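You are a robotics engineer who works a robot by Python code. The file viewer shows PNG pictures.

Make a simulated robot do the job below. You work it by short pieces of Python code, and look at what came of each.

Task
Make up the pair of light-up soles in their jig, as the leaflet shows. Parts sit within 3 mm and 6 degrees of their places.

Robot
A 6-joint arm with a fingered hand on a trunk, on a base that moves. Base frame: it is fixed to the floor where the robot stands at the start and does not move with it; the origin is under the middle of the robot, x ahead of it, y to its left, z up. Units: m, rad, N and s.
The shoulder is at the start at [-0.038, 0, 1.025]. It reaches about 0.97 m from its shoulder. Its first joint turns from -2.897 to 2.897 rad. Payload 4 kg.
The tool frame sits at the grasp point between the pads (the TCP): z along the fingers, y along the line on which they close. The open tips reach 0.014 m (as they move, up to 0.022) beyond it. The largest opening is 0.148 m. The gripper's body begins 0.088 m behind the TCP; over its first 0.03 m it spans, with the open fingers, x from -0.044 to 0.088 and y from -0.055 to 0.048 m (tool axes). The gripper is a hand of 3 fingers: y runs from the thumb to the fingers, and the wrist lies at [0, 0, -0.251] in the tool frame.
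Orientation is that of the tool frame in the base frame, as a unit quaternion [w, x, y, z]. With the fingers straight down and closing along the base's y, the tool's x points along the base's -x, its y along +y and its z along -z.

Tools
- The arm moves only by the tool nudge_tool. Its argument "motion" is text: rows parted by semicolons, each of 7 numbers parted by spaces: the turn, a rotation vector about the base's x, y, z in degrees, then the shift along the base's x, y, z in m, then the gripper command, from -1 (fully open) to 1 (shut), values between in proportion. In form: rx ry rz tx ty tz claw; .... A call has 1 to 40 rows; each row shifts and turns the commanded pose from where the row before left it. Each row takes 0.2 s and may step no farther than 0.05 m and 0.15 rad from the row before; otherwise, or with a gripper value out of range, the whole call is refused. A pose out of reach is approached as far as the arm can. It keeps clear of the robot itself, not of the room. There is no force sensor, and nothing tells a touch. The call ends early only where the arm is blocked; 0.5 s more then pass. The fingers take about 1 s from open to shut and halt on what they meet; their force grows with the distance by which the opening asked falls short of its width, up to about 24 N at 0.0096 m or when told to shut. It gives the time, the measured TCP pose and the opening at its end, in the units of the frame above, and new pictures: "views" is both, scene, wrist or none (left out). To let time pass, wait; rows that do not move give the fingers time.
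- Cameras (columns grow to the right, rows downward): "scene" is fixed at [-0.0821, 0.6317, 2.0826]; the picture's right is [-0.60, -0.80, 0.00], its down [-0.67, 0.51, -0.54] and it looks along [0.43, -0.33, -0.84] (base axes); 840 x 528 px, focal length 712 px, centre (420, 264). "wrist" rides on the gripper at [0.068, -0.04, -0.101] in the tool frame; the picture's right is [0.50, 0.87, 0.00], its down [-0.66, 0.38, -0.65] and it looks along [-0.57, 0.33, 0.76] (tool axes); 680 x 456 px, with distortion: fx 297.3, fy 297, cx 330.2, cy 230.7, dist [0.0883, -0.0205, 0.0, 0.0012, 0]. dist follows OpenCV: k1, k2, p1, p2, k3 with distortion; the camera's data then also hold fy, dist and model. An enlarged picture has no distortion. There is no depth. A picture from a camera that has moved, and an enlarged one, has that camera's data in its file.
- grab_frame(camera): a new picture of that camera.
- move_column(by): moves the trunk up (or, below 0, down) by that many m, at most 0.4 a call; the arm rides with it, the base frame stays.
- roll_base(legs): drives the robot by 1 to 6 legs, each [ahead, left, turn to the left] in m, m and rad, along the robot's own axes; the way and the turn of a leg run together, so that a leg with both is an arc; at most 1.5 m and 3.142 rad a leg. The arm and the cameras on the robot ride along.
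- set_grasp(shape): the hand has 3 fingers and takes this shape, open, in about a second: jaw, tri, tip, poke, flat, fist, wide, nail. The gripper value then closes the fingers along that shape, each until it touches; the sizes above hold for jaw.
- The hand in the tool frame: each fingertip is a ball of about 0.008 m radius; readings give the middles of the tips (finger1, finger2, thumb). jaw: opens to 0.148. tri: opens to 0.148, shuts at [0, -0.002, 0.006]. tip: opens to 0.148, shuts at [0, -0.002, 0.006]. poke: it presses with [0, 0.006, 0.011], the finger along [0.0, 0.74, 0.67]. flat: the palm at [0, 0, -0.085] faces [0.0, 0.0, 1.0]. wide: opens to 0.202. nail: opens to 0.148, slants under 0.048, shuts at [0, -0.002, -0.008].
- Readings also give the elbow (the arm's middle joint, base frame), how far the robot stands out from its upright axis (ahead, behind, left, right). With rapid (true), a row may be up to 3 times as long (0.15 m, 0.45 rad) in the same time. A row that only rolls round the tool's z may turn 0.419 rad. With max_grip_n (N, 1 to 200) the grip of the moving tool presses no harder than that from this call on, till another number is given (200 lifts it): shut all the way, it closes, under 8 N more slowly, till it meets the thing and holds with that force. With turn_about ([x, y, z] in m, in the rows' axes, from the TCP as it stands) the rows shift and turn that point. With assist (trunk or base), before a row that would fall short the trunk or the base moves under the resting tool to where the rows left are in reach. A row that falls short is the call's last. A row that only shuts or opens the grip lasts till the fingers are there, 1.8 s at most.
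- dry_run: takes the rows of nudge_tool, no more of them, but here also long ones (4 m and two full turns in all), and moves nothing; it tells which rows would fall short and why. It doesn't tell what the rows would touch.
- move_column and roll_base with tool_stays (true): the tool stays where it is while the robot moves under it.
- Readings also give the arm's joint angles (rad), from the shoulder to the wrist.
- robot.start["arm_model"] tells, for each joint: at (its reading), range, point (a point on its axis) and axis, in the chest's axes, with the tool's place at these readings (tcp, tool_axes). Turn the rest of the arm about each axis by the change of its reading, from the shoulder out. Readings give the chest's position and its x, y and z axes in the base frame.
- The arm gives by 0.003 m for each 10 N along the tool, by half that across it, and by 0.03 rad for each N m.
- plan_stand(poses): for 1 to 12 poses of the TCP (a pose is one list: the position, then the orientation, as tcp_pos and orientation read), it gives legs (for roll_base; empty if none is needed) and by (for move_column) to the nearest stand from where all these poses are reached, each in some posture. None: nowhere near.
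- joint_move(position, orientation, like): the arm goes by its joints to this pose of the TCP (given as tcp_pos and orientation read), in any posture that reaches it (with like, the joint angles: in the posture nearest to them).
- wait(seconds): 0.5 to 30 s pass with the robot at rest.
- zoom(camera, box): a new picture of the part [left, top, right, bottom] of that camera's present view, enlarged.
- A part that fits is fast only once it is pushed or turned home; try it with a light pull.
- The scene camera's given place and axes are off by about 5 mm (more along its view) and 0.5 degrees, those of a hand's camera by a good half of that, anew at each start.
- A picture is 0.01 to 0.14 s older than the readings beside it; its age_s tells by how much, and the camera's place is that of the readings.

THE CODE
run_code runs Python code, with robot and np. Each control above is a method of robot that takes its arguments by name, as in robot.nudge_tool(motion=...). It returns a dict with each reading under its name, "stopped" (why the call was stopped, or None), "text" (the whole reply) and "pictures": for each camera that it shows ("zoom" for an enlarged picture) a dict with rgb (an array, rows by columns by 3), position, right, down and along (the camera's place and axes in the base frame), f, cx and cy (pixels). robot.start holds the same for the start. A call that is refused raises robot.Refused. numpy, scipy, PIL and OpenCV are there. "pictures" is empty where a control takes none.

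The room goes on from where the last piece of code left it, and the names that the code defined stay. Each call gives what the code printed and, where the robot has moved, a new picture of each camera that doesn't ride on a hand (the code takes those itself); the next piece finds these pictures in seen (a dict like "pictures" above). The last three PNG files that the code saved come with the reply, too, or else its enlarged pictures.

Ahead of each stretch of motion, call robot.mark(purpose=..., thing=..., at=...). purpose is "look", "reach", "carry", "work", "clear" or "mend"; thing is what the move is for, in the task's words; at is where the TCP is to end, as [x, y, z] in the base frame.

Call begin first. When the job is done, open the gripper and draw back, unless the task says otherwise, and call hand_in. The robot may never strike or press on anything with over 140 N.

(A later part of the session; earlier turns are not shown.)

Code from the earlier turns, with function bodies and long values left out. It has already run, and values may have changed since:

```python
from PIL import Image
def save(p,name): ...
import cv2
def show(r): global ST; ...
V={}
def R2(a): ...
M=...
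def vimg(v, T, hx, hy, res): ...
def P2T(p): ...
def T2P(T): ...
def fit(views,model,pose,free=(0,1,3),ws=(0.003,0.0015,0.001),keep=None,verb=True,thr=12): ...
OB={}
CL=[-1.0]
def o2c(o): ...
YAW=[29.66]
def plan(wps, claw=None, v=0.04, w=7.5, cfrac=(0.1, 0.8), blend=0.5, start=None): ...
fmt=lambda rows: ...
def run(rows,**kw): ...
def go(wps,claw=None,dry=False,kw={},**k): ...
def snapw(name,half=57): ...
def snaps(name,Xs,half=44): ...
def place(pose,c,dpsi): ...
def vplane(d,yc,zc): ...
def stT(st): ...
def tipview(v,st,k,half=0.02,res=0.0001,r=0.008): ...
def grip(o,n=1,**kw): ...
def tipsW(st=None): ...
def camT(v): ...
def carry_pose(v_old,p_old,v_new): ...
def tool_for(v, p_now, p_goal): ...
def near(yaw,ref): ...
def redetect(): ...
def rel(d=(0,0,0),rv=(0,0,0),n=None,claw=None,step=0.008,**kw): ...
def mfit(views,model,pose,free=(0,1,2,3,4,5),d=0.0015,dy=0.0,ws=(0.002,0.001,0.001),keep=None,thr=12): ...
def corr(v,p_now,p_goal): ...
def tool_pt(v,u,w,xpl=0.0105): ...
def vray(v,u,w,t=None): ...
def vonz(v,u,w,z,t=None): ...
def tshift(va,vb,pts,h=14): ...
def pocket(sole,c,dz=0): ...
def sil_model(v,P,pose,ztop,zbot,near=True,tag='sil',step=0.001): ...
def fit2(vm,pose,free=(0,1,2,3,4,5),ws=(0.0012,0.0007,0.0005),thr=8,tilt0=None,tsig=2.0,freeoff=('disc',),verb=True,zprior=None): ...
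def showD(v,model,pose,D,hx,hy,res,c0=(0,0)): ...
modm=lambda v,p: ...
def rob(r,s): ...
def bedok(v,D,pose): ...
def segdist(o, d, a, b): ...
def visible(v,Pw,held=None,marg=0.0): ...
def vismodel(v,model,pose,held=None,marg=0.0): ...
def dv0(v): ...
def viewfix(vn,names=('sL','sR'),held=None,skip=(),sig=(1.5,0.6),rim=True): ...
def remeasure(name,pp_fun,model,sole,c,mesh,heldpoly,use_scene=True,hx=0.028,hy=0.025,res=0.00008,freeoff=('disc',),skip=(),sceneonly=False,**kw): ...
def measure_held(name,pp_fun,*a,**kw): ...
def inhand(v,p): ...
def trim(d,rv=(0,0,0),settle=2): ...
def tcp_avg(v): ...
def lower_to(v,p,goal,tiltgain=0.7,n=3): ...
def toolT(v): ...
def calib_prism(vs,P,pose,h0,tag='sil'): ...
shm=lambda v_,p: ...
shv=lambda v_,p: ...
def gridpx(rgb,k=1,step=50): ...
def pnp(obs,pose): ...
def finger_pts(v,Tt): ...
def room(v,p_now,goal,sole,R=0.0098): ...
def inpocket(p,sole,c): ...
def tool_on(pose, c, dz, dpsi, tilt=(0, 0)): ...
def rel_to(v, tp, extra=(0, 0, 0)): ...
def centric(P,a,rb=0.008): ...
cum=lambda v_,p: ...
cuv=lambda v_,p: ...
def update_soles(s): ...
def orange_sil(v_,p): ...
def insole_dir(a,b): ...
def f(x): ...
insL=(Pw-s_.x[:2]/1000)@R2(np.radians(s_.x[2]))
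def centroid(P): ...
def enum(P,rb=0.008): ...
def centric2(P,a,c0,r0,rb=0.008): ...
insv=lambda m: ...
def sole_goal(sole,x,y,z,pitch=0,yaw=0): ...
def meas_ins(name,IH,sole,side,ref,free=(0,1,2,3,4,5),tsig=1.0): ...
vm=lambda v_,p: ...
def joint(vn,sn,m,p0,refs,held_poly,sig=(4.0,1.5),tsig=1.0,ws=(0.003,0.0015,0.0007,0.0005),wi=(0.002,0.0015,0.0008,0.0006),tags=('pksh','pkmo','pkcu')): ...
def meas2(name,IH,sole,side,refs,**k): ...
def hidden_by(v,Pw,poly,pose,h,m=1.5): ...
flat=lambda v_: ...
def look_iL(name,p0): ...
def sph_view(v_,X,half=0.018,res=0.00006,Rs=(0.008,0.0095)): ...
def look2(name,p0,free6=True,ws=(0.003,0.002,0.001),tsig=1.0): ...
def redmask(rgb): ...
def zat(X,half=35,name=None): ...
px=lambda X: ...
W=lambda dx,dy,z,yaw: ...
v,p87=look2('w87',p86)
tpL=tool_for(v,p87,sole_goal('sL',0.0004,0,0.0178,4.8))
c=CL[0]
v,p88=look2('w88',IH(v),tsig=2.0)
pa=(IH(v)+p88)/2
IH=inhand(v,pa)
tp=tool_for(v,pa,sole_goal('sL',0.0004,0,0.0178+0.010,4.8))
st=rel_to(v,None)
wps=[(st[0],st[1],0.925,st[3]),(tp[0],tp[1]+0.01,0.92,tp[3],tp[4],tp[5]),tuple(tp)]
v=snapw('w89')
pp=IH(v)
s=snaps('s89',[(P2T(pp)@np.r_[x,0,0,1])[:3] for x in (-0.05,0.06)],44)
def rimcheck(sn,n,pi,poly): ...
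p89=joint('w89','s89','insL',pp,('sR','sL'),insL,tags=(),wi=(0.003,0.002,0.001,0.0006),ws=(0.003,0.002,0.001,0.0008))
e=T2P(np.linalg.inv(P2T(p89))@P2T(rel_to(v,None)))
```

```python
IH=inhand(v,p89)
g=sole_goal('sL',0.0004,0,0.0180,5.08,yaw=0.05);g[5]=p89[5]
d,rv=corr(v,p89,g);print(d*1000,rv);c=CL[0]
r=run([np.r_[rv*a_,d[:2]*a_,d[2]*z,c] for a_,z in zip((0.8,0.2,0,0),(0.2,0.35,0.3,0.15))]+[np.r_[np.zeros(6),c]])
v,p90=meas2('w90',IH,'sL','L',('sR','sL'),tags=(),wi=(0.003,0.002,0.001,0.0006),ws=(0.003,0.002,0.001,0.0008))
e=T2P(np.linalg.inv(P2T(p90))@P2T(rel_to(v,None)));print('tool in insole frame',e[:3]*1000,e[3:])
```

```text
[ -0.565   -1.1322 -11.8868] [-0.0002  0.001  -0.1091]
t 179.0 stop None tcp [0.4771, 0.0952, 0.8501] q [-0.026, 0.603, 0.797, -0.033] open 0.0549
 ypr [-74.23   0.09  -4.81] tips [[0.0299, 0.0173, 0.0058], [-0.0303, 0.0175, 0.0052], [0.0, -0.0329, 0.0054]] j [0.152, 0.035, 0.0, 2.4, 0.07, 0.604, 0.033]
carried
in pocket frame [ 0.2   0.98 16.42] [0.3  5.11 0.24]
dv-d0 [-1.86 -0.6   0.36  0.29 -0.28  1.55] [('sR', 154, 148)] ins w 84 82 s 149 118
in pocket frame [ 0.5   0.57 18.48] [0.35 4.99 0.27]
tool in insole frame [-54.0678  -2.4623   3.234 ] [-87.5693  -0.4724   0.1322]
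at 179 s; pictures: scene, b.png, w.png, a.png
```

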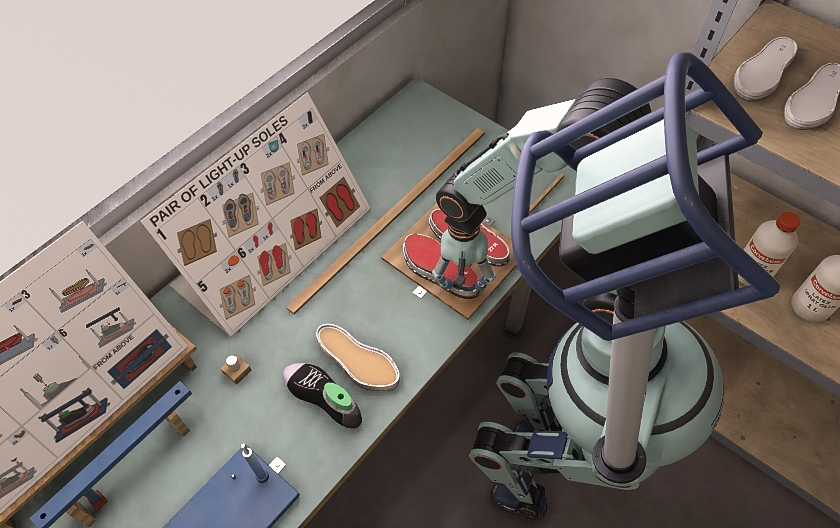

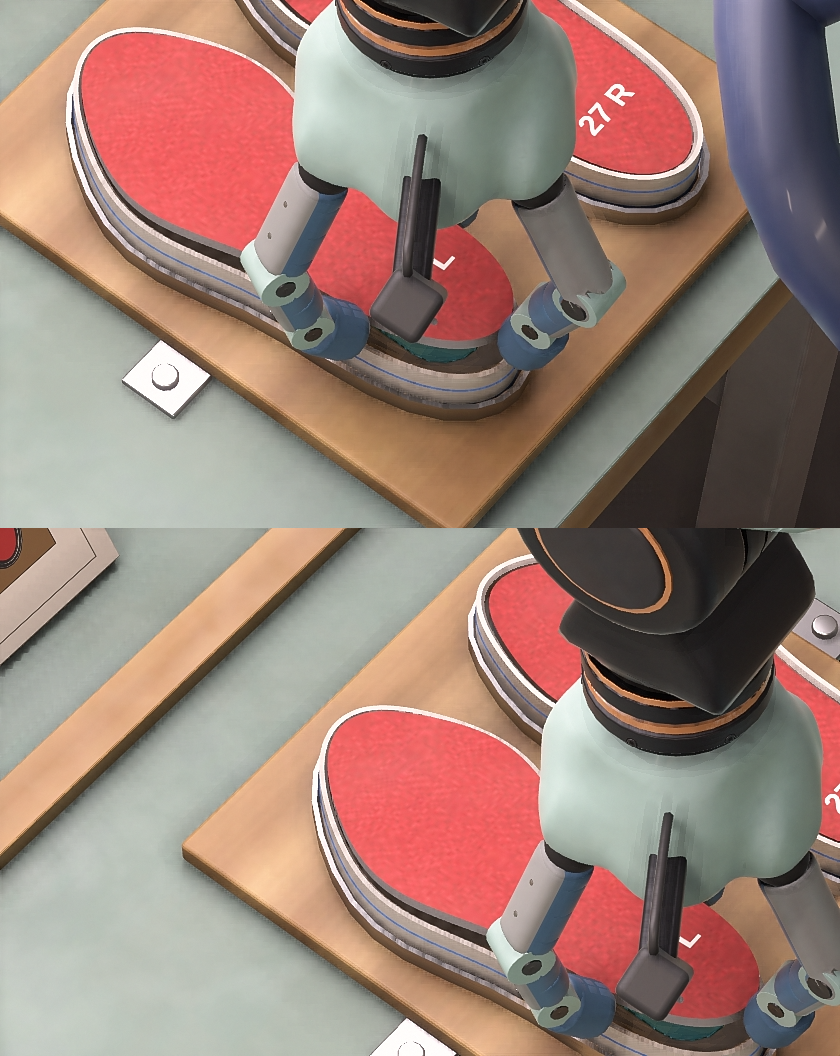

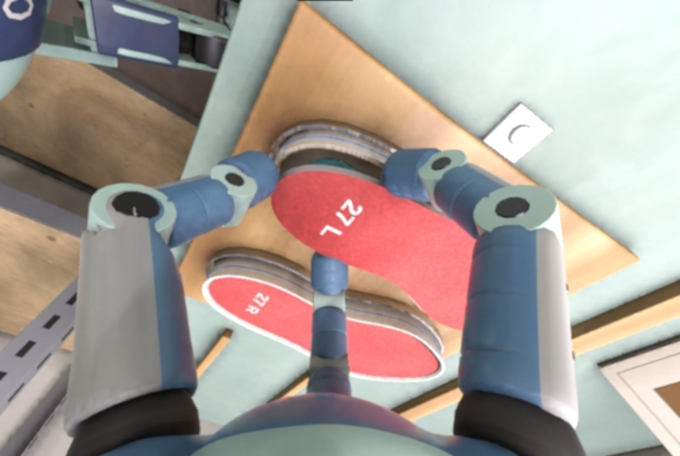

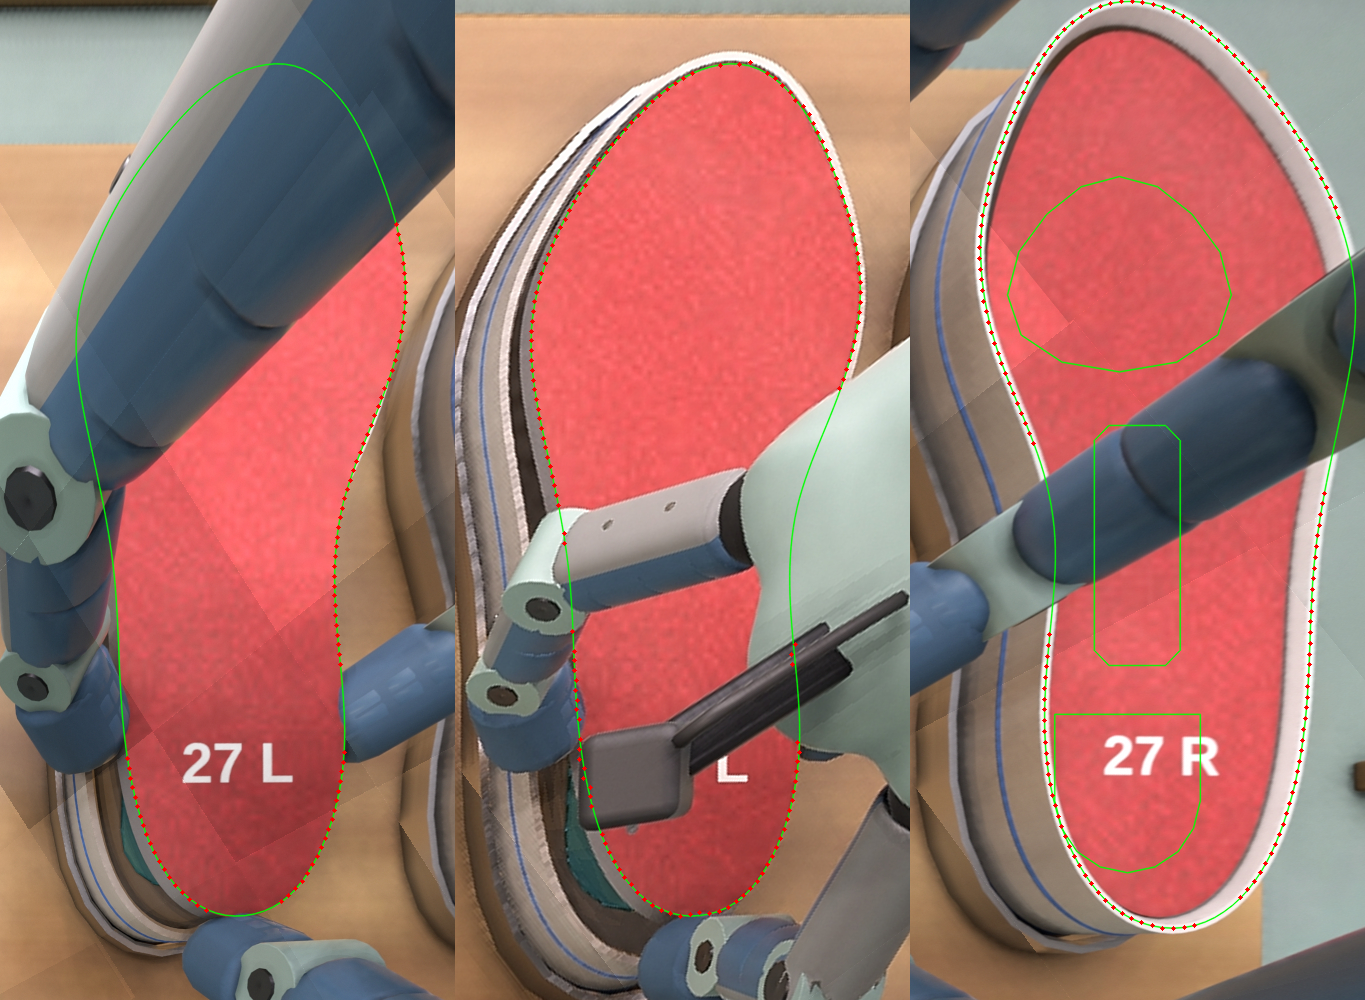

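```python
g=sole_goal('sL',0.0004,0.00005,0.0182,4.99,yaw=0.15);g[5]=p90[5]
d,rv=corr(v,p90,g);print(d*1000,rv);c0=CL[0]
r=run([np.r_[rv,d,c0],np.r_[np.zeros(6),c0]])
robot.mark(purpose='clear',thing='left insole',at=[float(x) for x in np.array(ST['tcp_pos'])+[0,0,0.012]])
c=o2c(0.066)
r=run([np.r_[0,0,0,0,0,0.0005,c],np.r_[0,0,0,0,0,0.0015,c],np.r_[0,0,0,0,0,0.004,c],np.r_[0,0,0,0,0,0.006,c],np.r_[np.zeros(6),c]])
flat=lambda v_:pocket('sL',(0,0),0.005)
v,p91=meas2('w91',flat,'sL','L',('sR','sL'),tags=(),wi=(0.003,0.002,0.001,0.0006),ws=(0.003,0.002,0.001,0.0008))
```

```text
[-0.0309 -0.3433 -0.2779] [ 0.     -0.0001 -0.2001]
t 179.5 stop None tcp [0.4771, 0.0952, 0.8501] q [-0.027, 0.606, 0.794, -0.033] open 0.0549
 ypr [-74.71   0.17  -4.89] tips [[0.0299, 0.0173, 0.0058], [-0.0303, 0.0175, 0.0052], [0.0, -0.0329, 0.0054]] j [0.152, 0.035, 0.0, 2.4, 0.072, 0.604, 0.04]
t 181.3 stop None tcp [0.4774, 0.095, 0.8623] q [-0.027, 0.606, 0.794, -0.032] open 0.0666
 ypr [-74.71   0.23  -4.79] tips [[0.0346, 0.0215, 0.0051], [-0.0341, 0.0193, 0.0062], [-0.0006, -0.0405, 0.0058]] j [0.154, 0.005, 0.0, 2.391, 0.066, 0.644, 0.042]
carried
in pocket frame [-0.  0.  5.] [0. 0. 0.]
dv-d0 [-2.44 -0.54  0.87  1.11 -0.34  1.29] [('sR', 149, 145), ('sL', 66, 50)] ins w 111 109 s 166 145
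in pocket frame [-0.36 -0.08  4.76] [-0.31 -0.05  0.21]
at 181 s; pictures: scene, b.png, w.png, a.png
```

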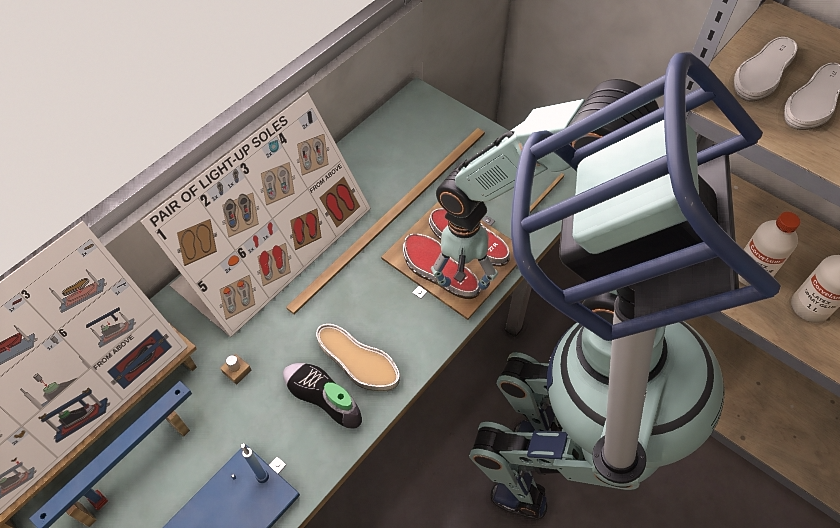

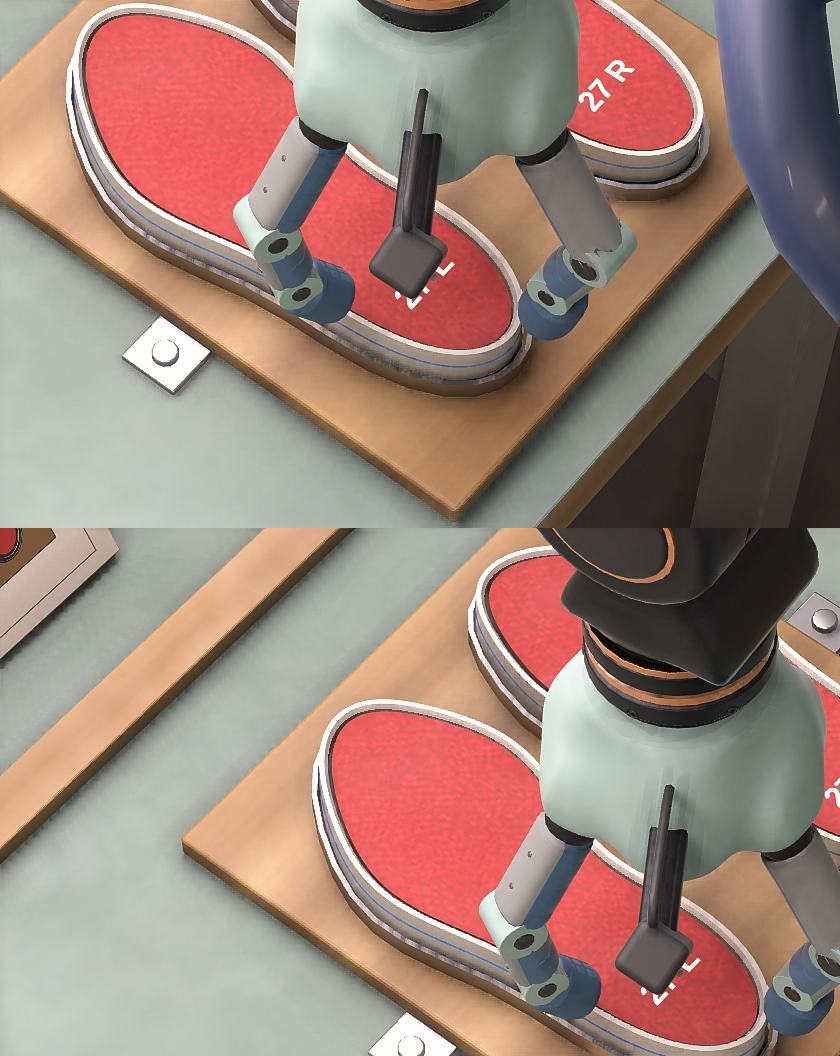

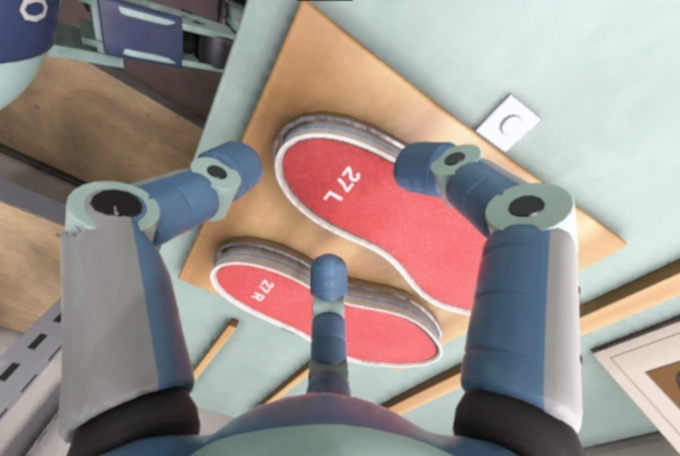

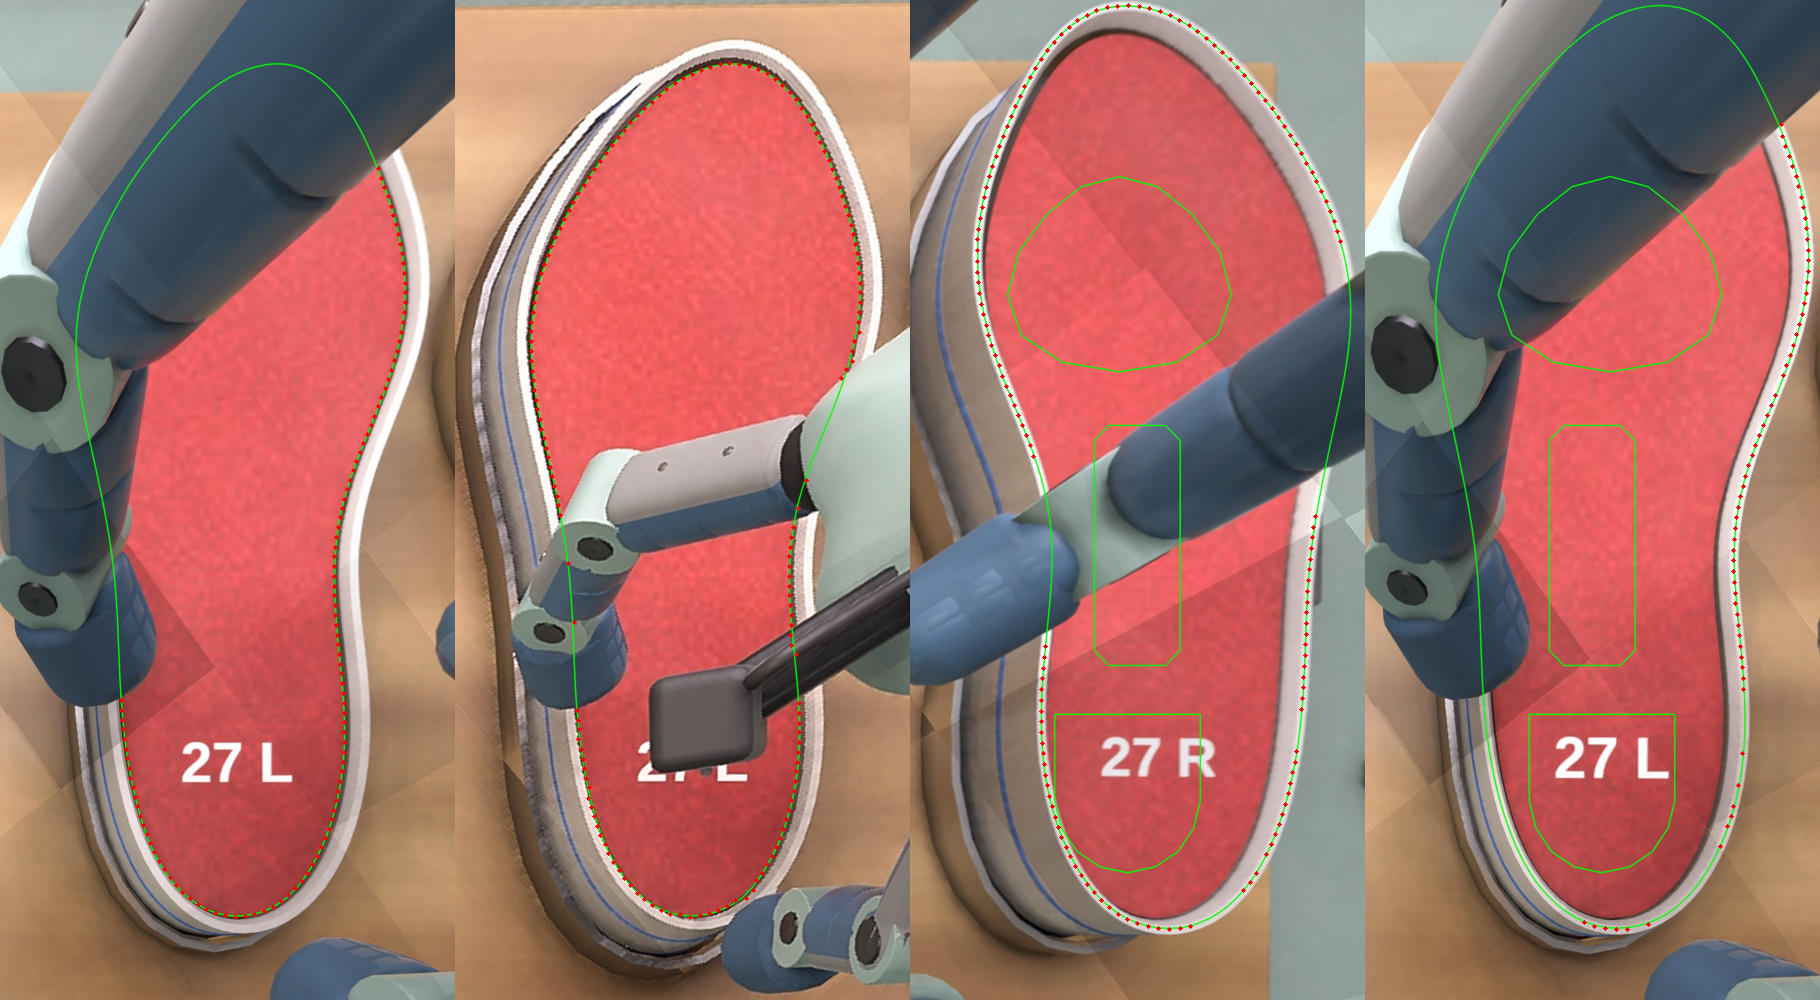

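```python
OB['iL']['pose']=p91
X=pocket('sL',(0.03,-0.001),0.005);zc=X[2]+0.0173
robot.mark(purpose='work',thing='left insole',at=[float(X[0]),float(X[1]),float(zc-0.001)])
st=rel_to(v,None);print(st,ST['tcp_pos'])
rows,end=plan([(X[0],X[1],0.863,st[3]),(X[0],X[1],zc+0.003,st[3])],claw=o2c(0.02),v=0.025,cfrac=(0,0.4),start=st,blend=0.4)
c=o2c(0.02)
rows+=[np.r_[0,0,0,0,0,-0.003,c],np.r_[0,0,0,0,0,-0.0025,c],np.r_[np.zeros(6),c]]
r=run(rows)
v,p92=meas2('w92',flat,'sL','L',('sR','sL'),tags=(),wi=(0.003,0.002,0.001,0.0006),ws=(0.003,0.002,0.001,0.0008))
print('TCP above bed',(toolT(v)[2,3]-0.8252)*1000)
```

```text
[  0.4787   0.0942   0.8637 -74.6851   0.0769  -4.7954] [0.4774, 0.095, 0.8623]
t 183.6 stop None tcp [0.5593, 0.1133, 0.8446] q [-0.001, 0.608, 0.794, -0.001] open 0.0201
 ypr [-74.89   0.02  -0.16] tips [[0.0133, 0.0081, 0.0052], [-0.0151, 0.0077, 0.0054], [-0.0004, -0.0162, 0.005]] j [0.175, 0.164, 0.0, 2.208, 0.061, 0.585, 0.026]
carried
in pocket frame [-0.  0.  5.] [0. 0. 0.]
dv-d0 [-1.69 -1.05  1.2  -0.41 -0.68  1.44] [('sR', 90, 87), ('sL', 86, 85)] ins w 142 136 s 152 113
in pocket frame [-0.29 -0.07  4.79] [-0.33 -0.02  0.14]
TCP above bed 20.950105376147388
at 184 s; pictures: scene, b.png, w.png, a.png
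```

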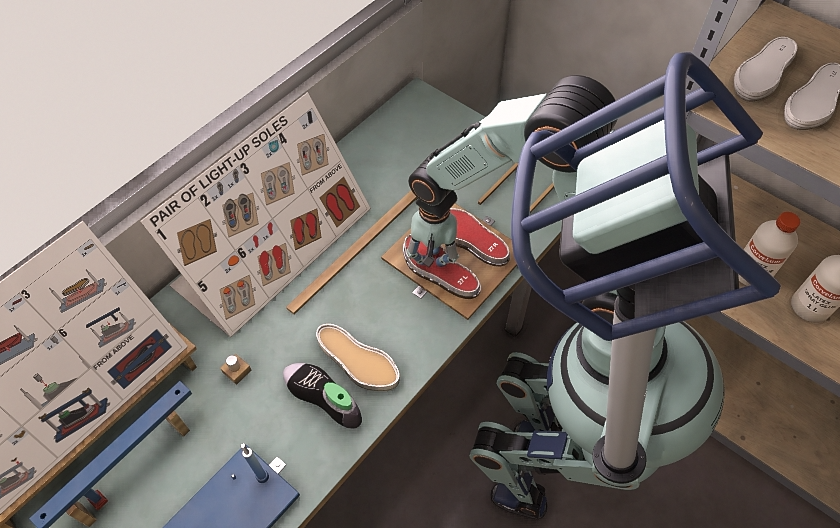

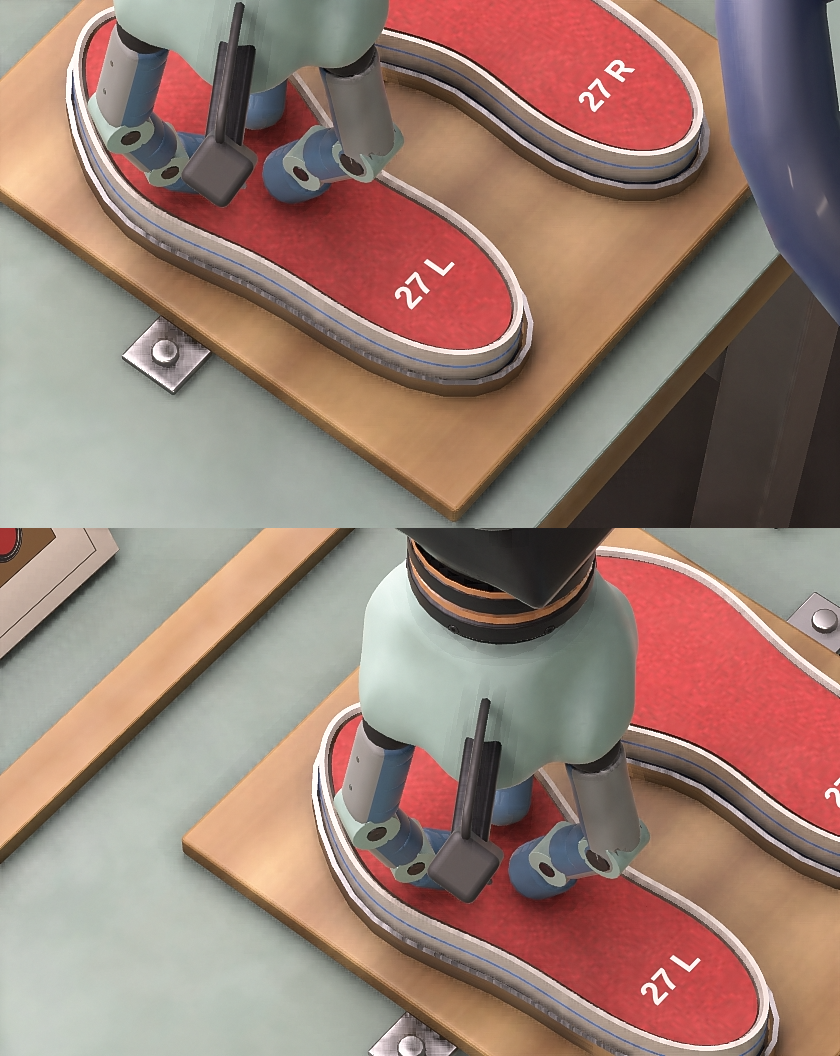

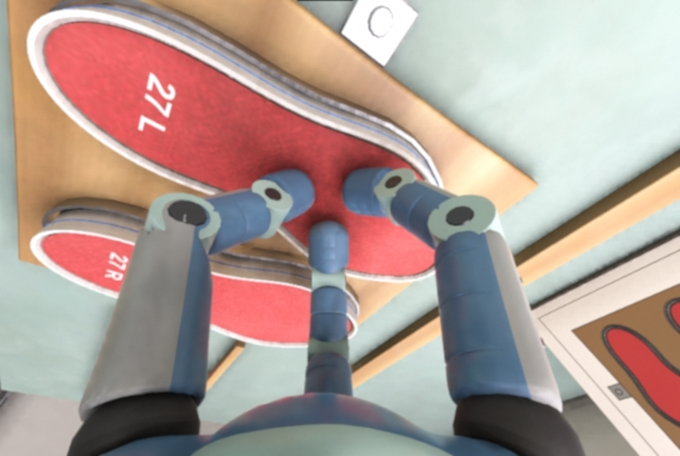

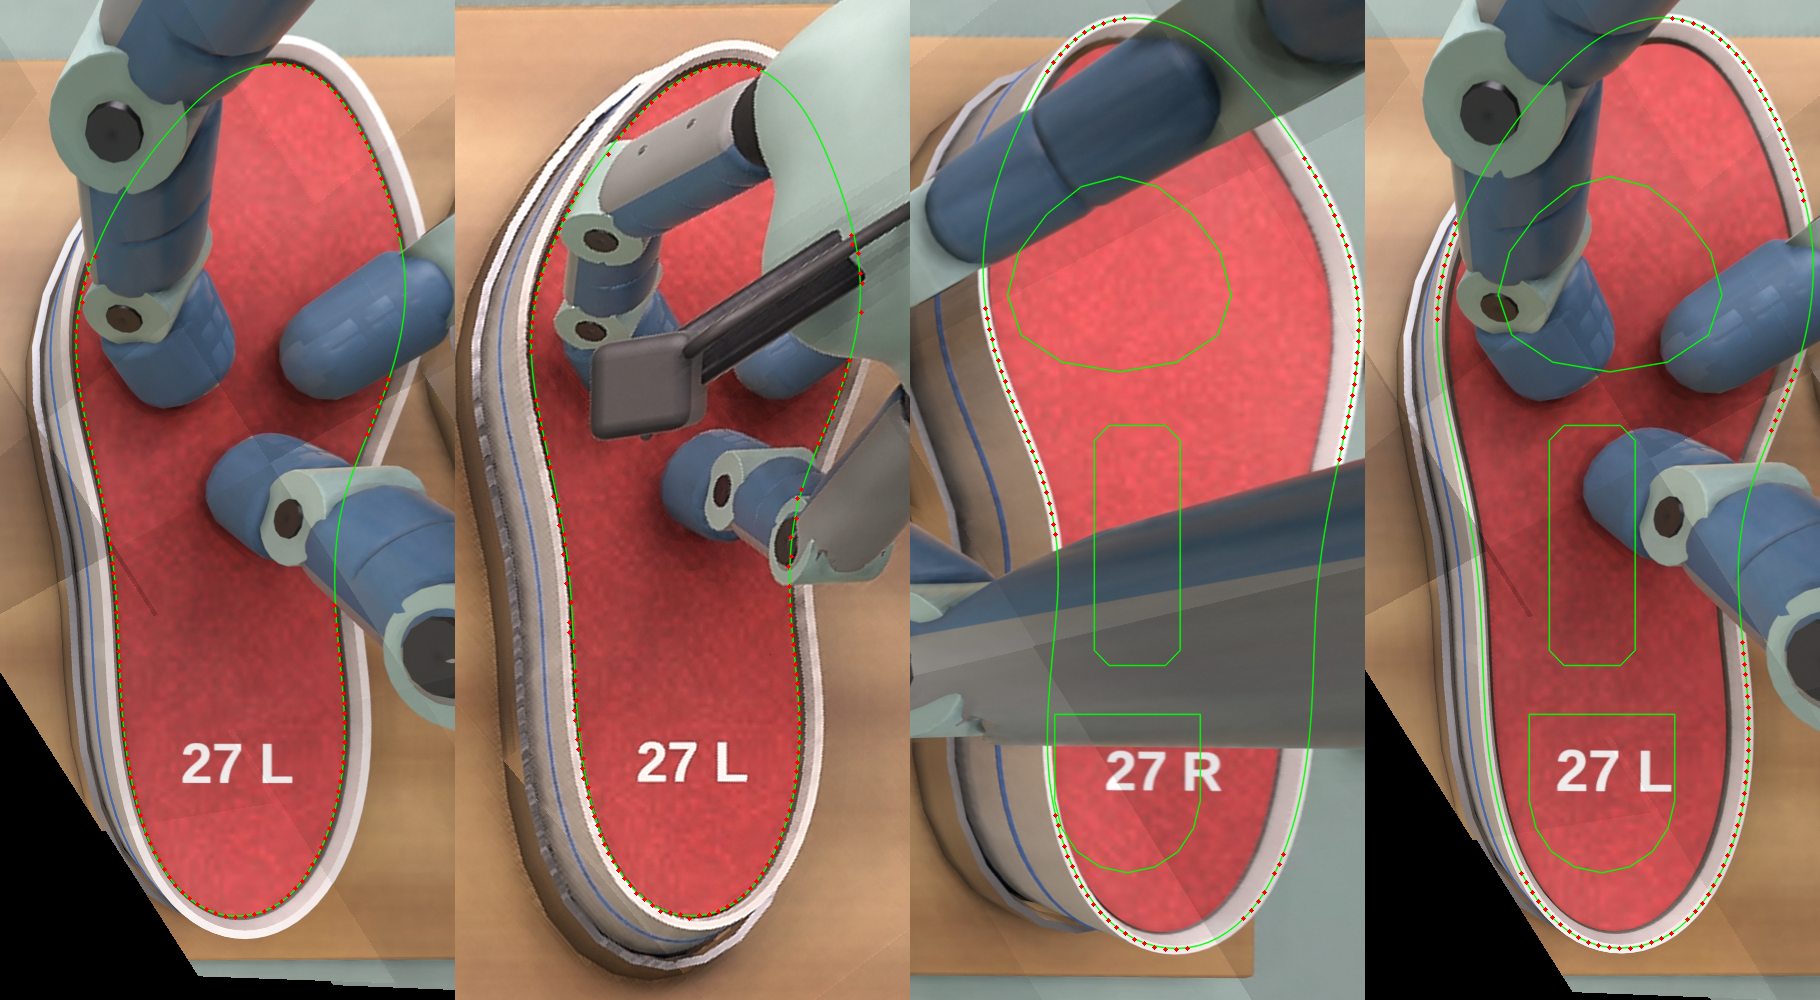

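```python
robot.mark(purpose='clear',thing='pair of light-up soles',at=[0.545,-0.01,1.01])
s_=np.array(ST['tcp_pos'])
r=go([(s_[0],s_[1],0.93,YAW[0]),(0.545,-0.01,1.01,YAW[0])],claw=-1,cfrac=(0.25,0.85))
s=snaps('s93',[pocket(n,(x,0))[:3] for n in('sL','sR') for x in(-0.05,0.06)],44)
for n,m,fen in(('sL','insL',(0.5302,0.1069,13.07)),('sR','insR',(0.5547,0.0019,13.2))):
    pr,Ds=fit([s],M['rim'+n[-1]],OB[n]['pose'],ws=(0.002,0.001));OB[n]['pose']=pr
    print(n,'vs fence mm',((pr[:2]-fen[:2])*1000).round(2),'deg',round(pr[3]-fen[2],2))
    pi_,Ds=fit([s],M[m],pocket(n,(0,0),0.005),ws=(0.0015,0.001,0.0007));inpocket(pi_,n,(0,0))
save(zat(np.r_[0.555,0.055,0.825],62),'a.png')
T=P2T([0.555,0.057,0.8252+0.005,13.2]);Image.fromarray(vimg(s,T,0.125,0.135,0.00025)).save('b.png')
v=snapw('w93');save(v['full'],'w.png')
```

```text
t 185.7 stop None tcp [0.5439, -0.0088, 1.0105] q [-0.001, 0.608, 0.794, 0.0] open 0.1413
 ypr [-74.89   0.09  -0.07] tips [[0.0712, 0.04, 0.0059], [-0.0711, 0.0411, 0.0056], [-0.0008, -0.0812, 0.0065]] j [0.564, -0.187, 0.0, 2.114, 0.119, 1.058, -0.365]
 err mm [-1.1  1.2  0.5] deg [-0.    0.09 -0.07]
[ 0.5298  0.1083  0.8252 13.0503  0.      0.    ] [(197, 197, 0.05)]
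sL vs fence mm [-0.37  1.37] deg -0.02
[ 0.5294  0.1082  0.8302 12.7287  0.      0.    ] [(199, 187, 0.09)]
in pocket frame [-0.44  0.02  5.  ] [-0.32  0.    0.  ]
[ 0.5547  0.0026  0.8252 13.5624  0.      0.    ] [(200, 200, 0.05)]
sR vs fence mm [-0.01  0.72] deg 0.36
[ 0.5544  0.0019  0.8302 13.3136  0.      0.    ] [(200, 179, 0.11)]
in pocket frame [-0.49 -0.61  5.  ] [-0.25  0.    0.  ]
at 186 s; pictures: scene, a.png, b.png, w.png
```

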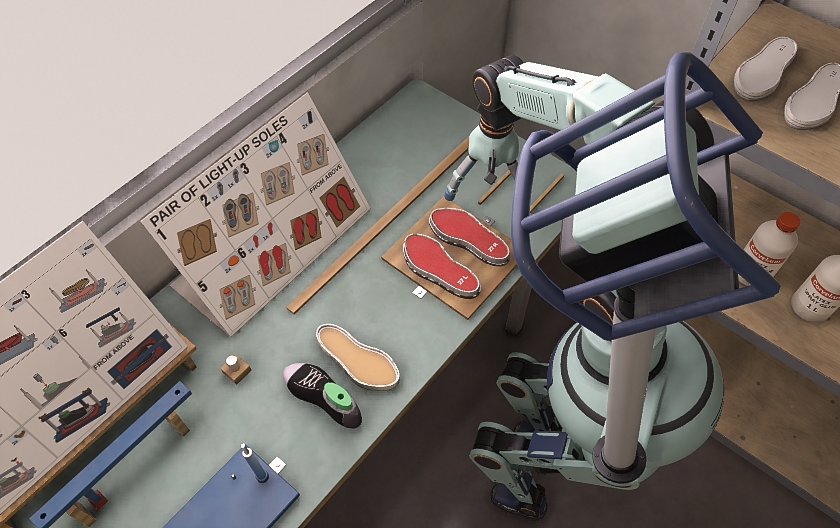

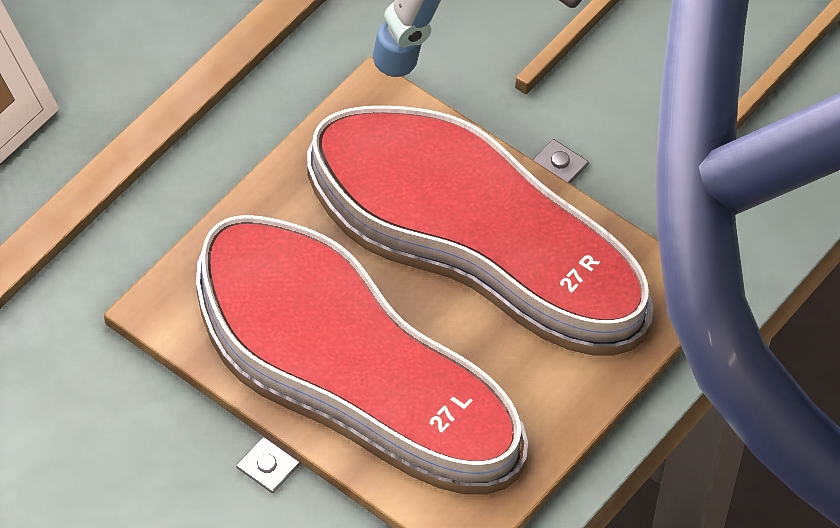

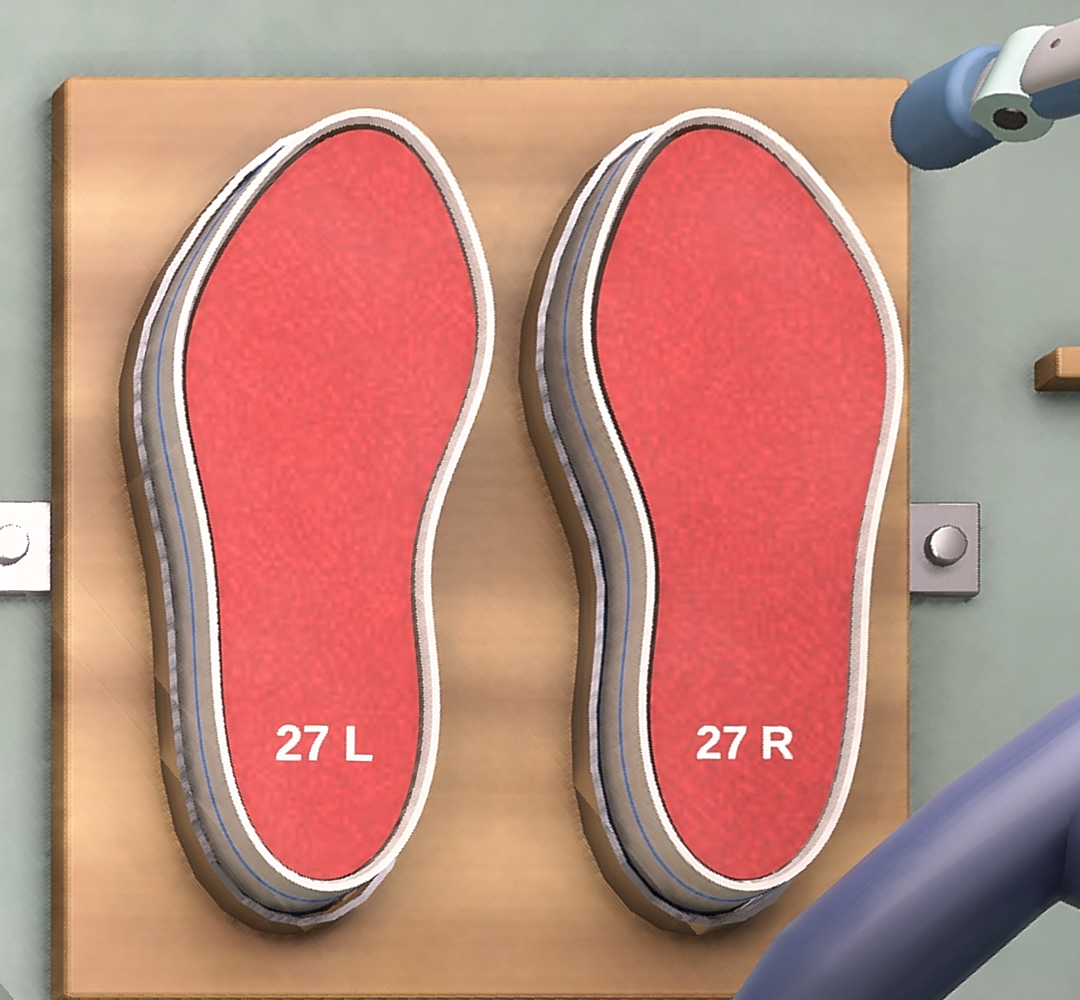

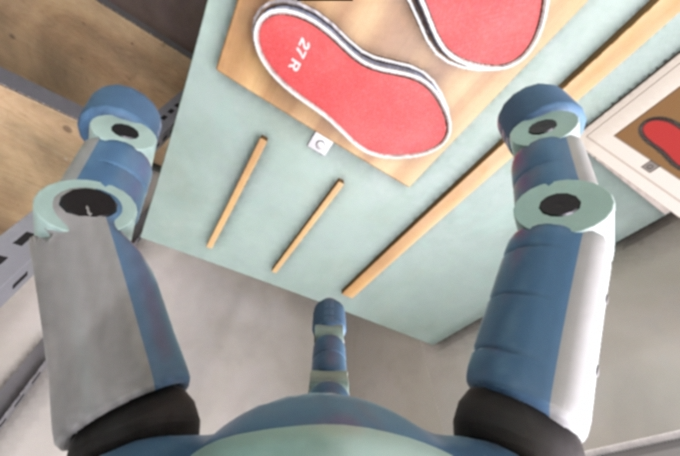

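```python
a0=robot.start['pictures']['scene']['rgb'];a1=s['full']['rgb']
Image.fromarray(np.vstack([a0,a1])).resize((1260,1584),Image.LANCZOS).save('a.png')
df=np.abs(cv2.GaussianBlur(a0,(3,3),0).astype(int)-cv2.GaussianBlur(a1,(3,3),0).astype(int)).max(2)
Image.fromarray(np.clip(df*4,0,255).astype(np.uint8)).save('b.png')
```

```text
at 186 s; pictures: a.png, b.png
```

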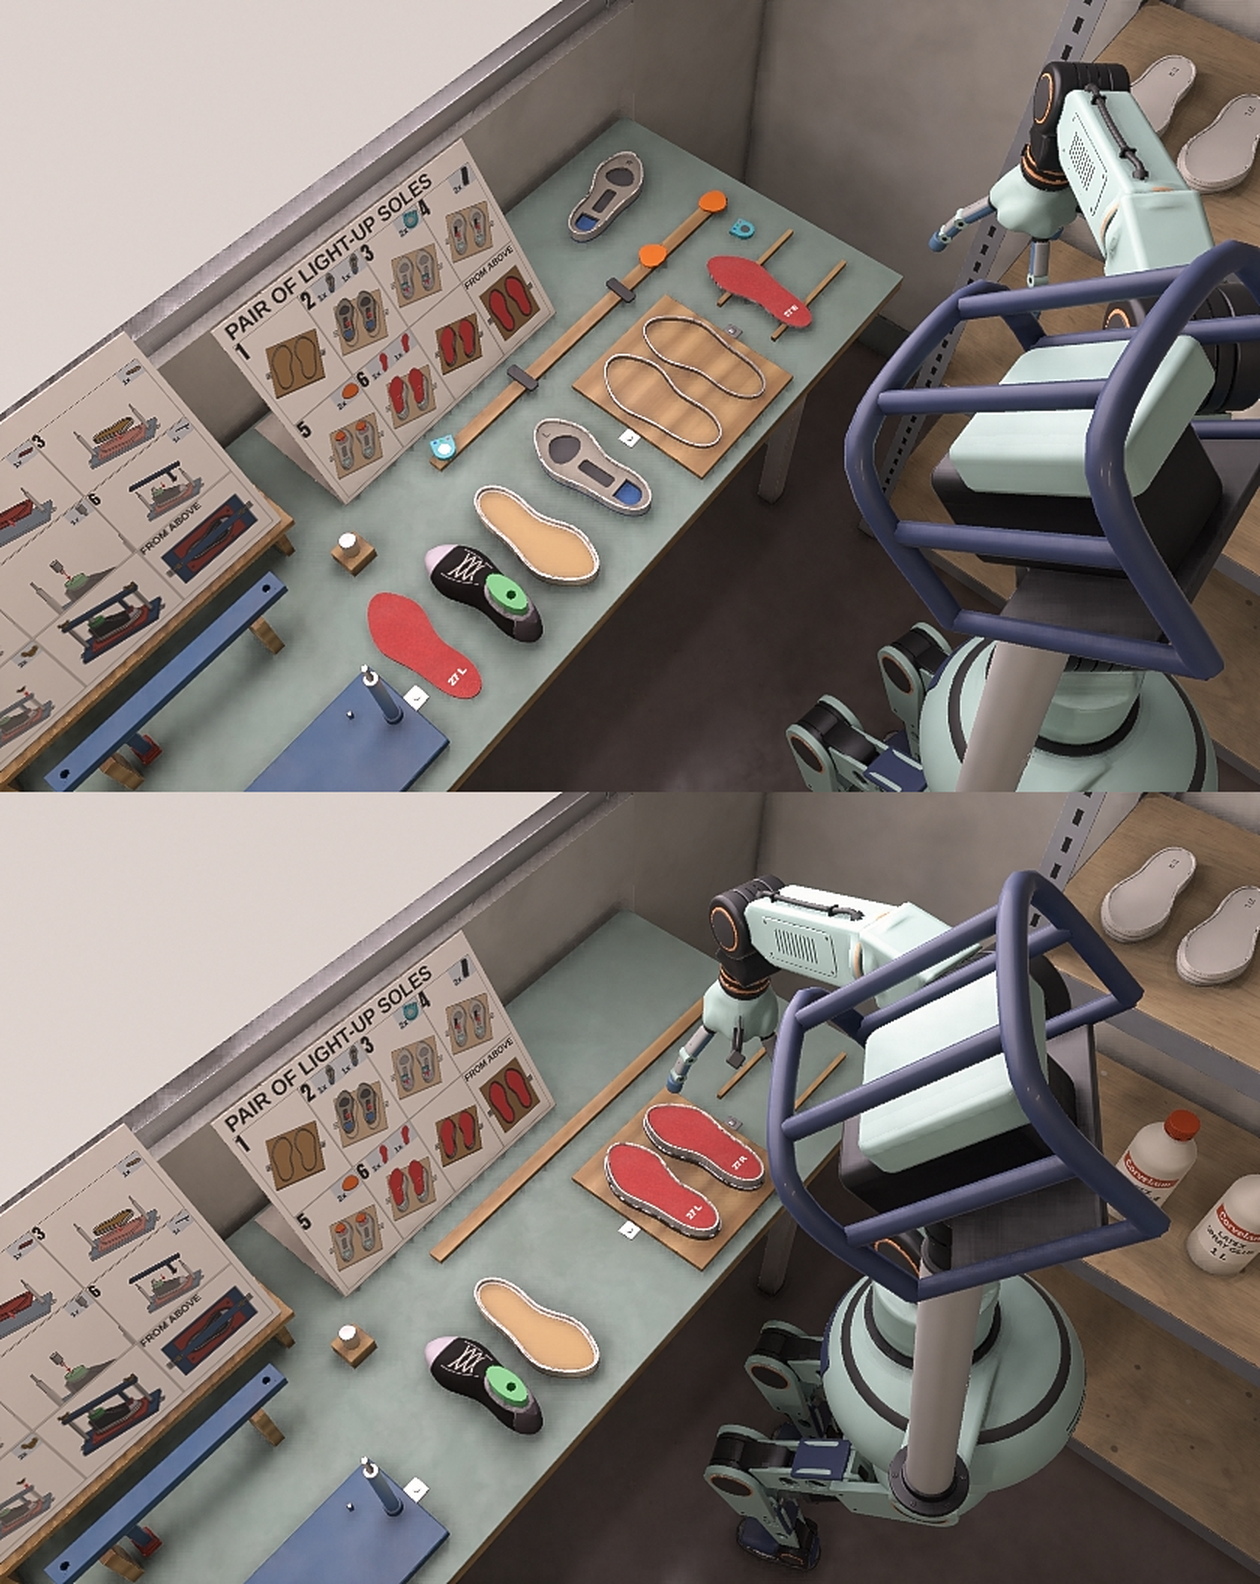

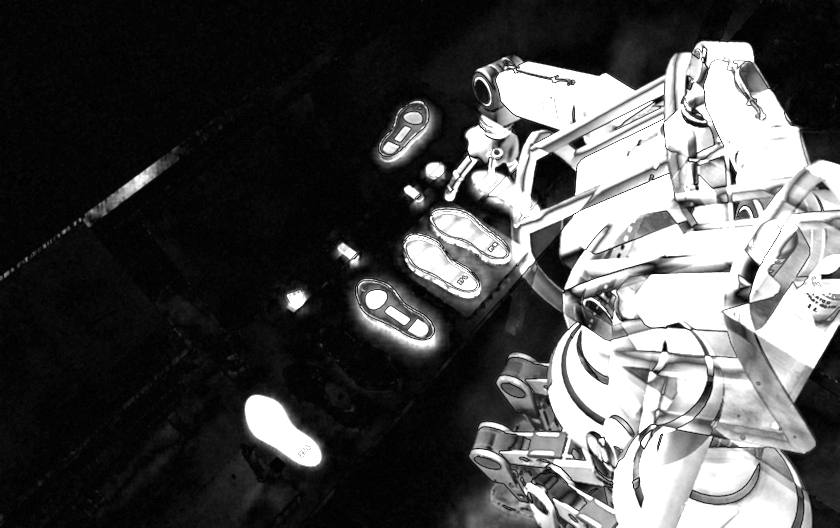

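Request:
hand_in()

```text
Handed in.
```

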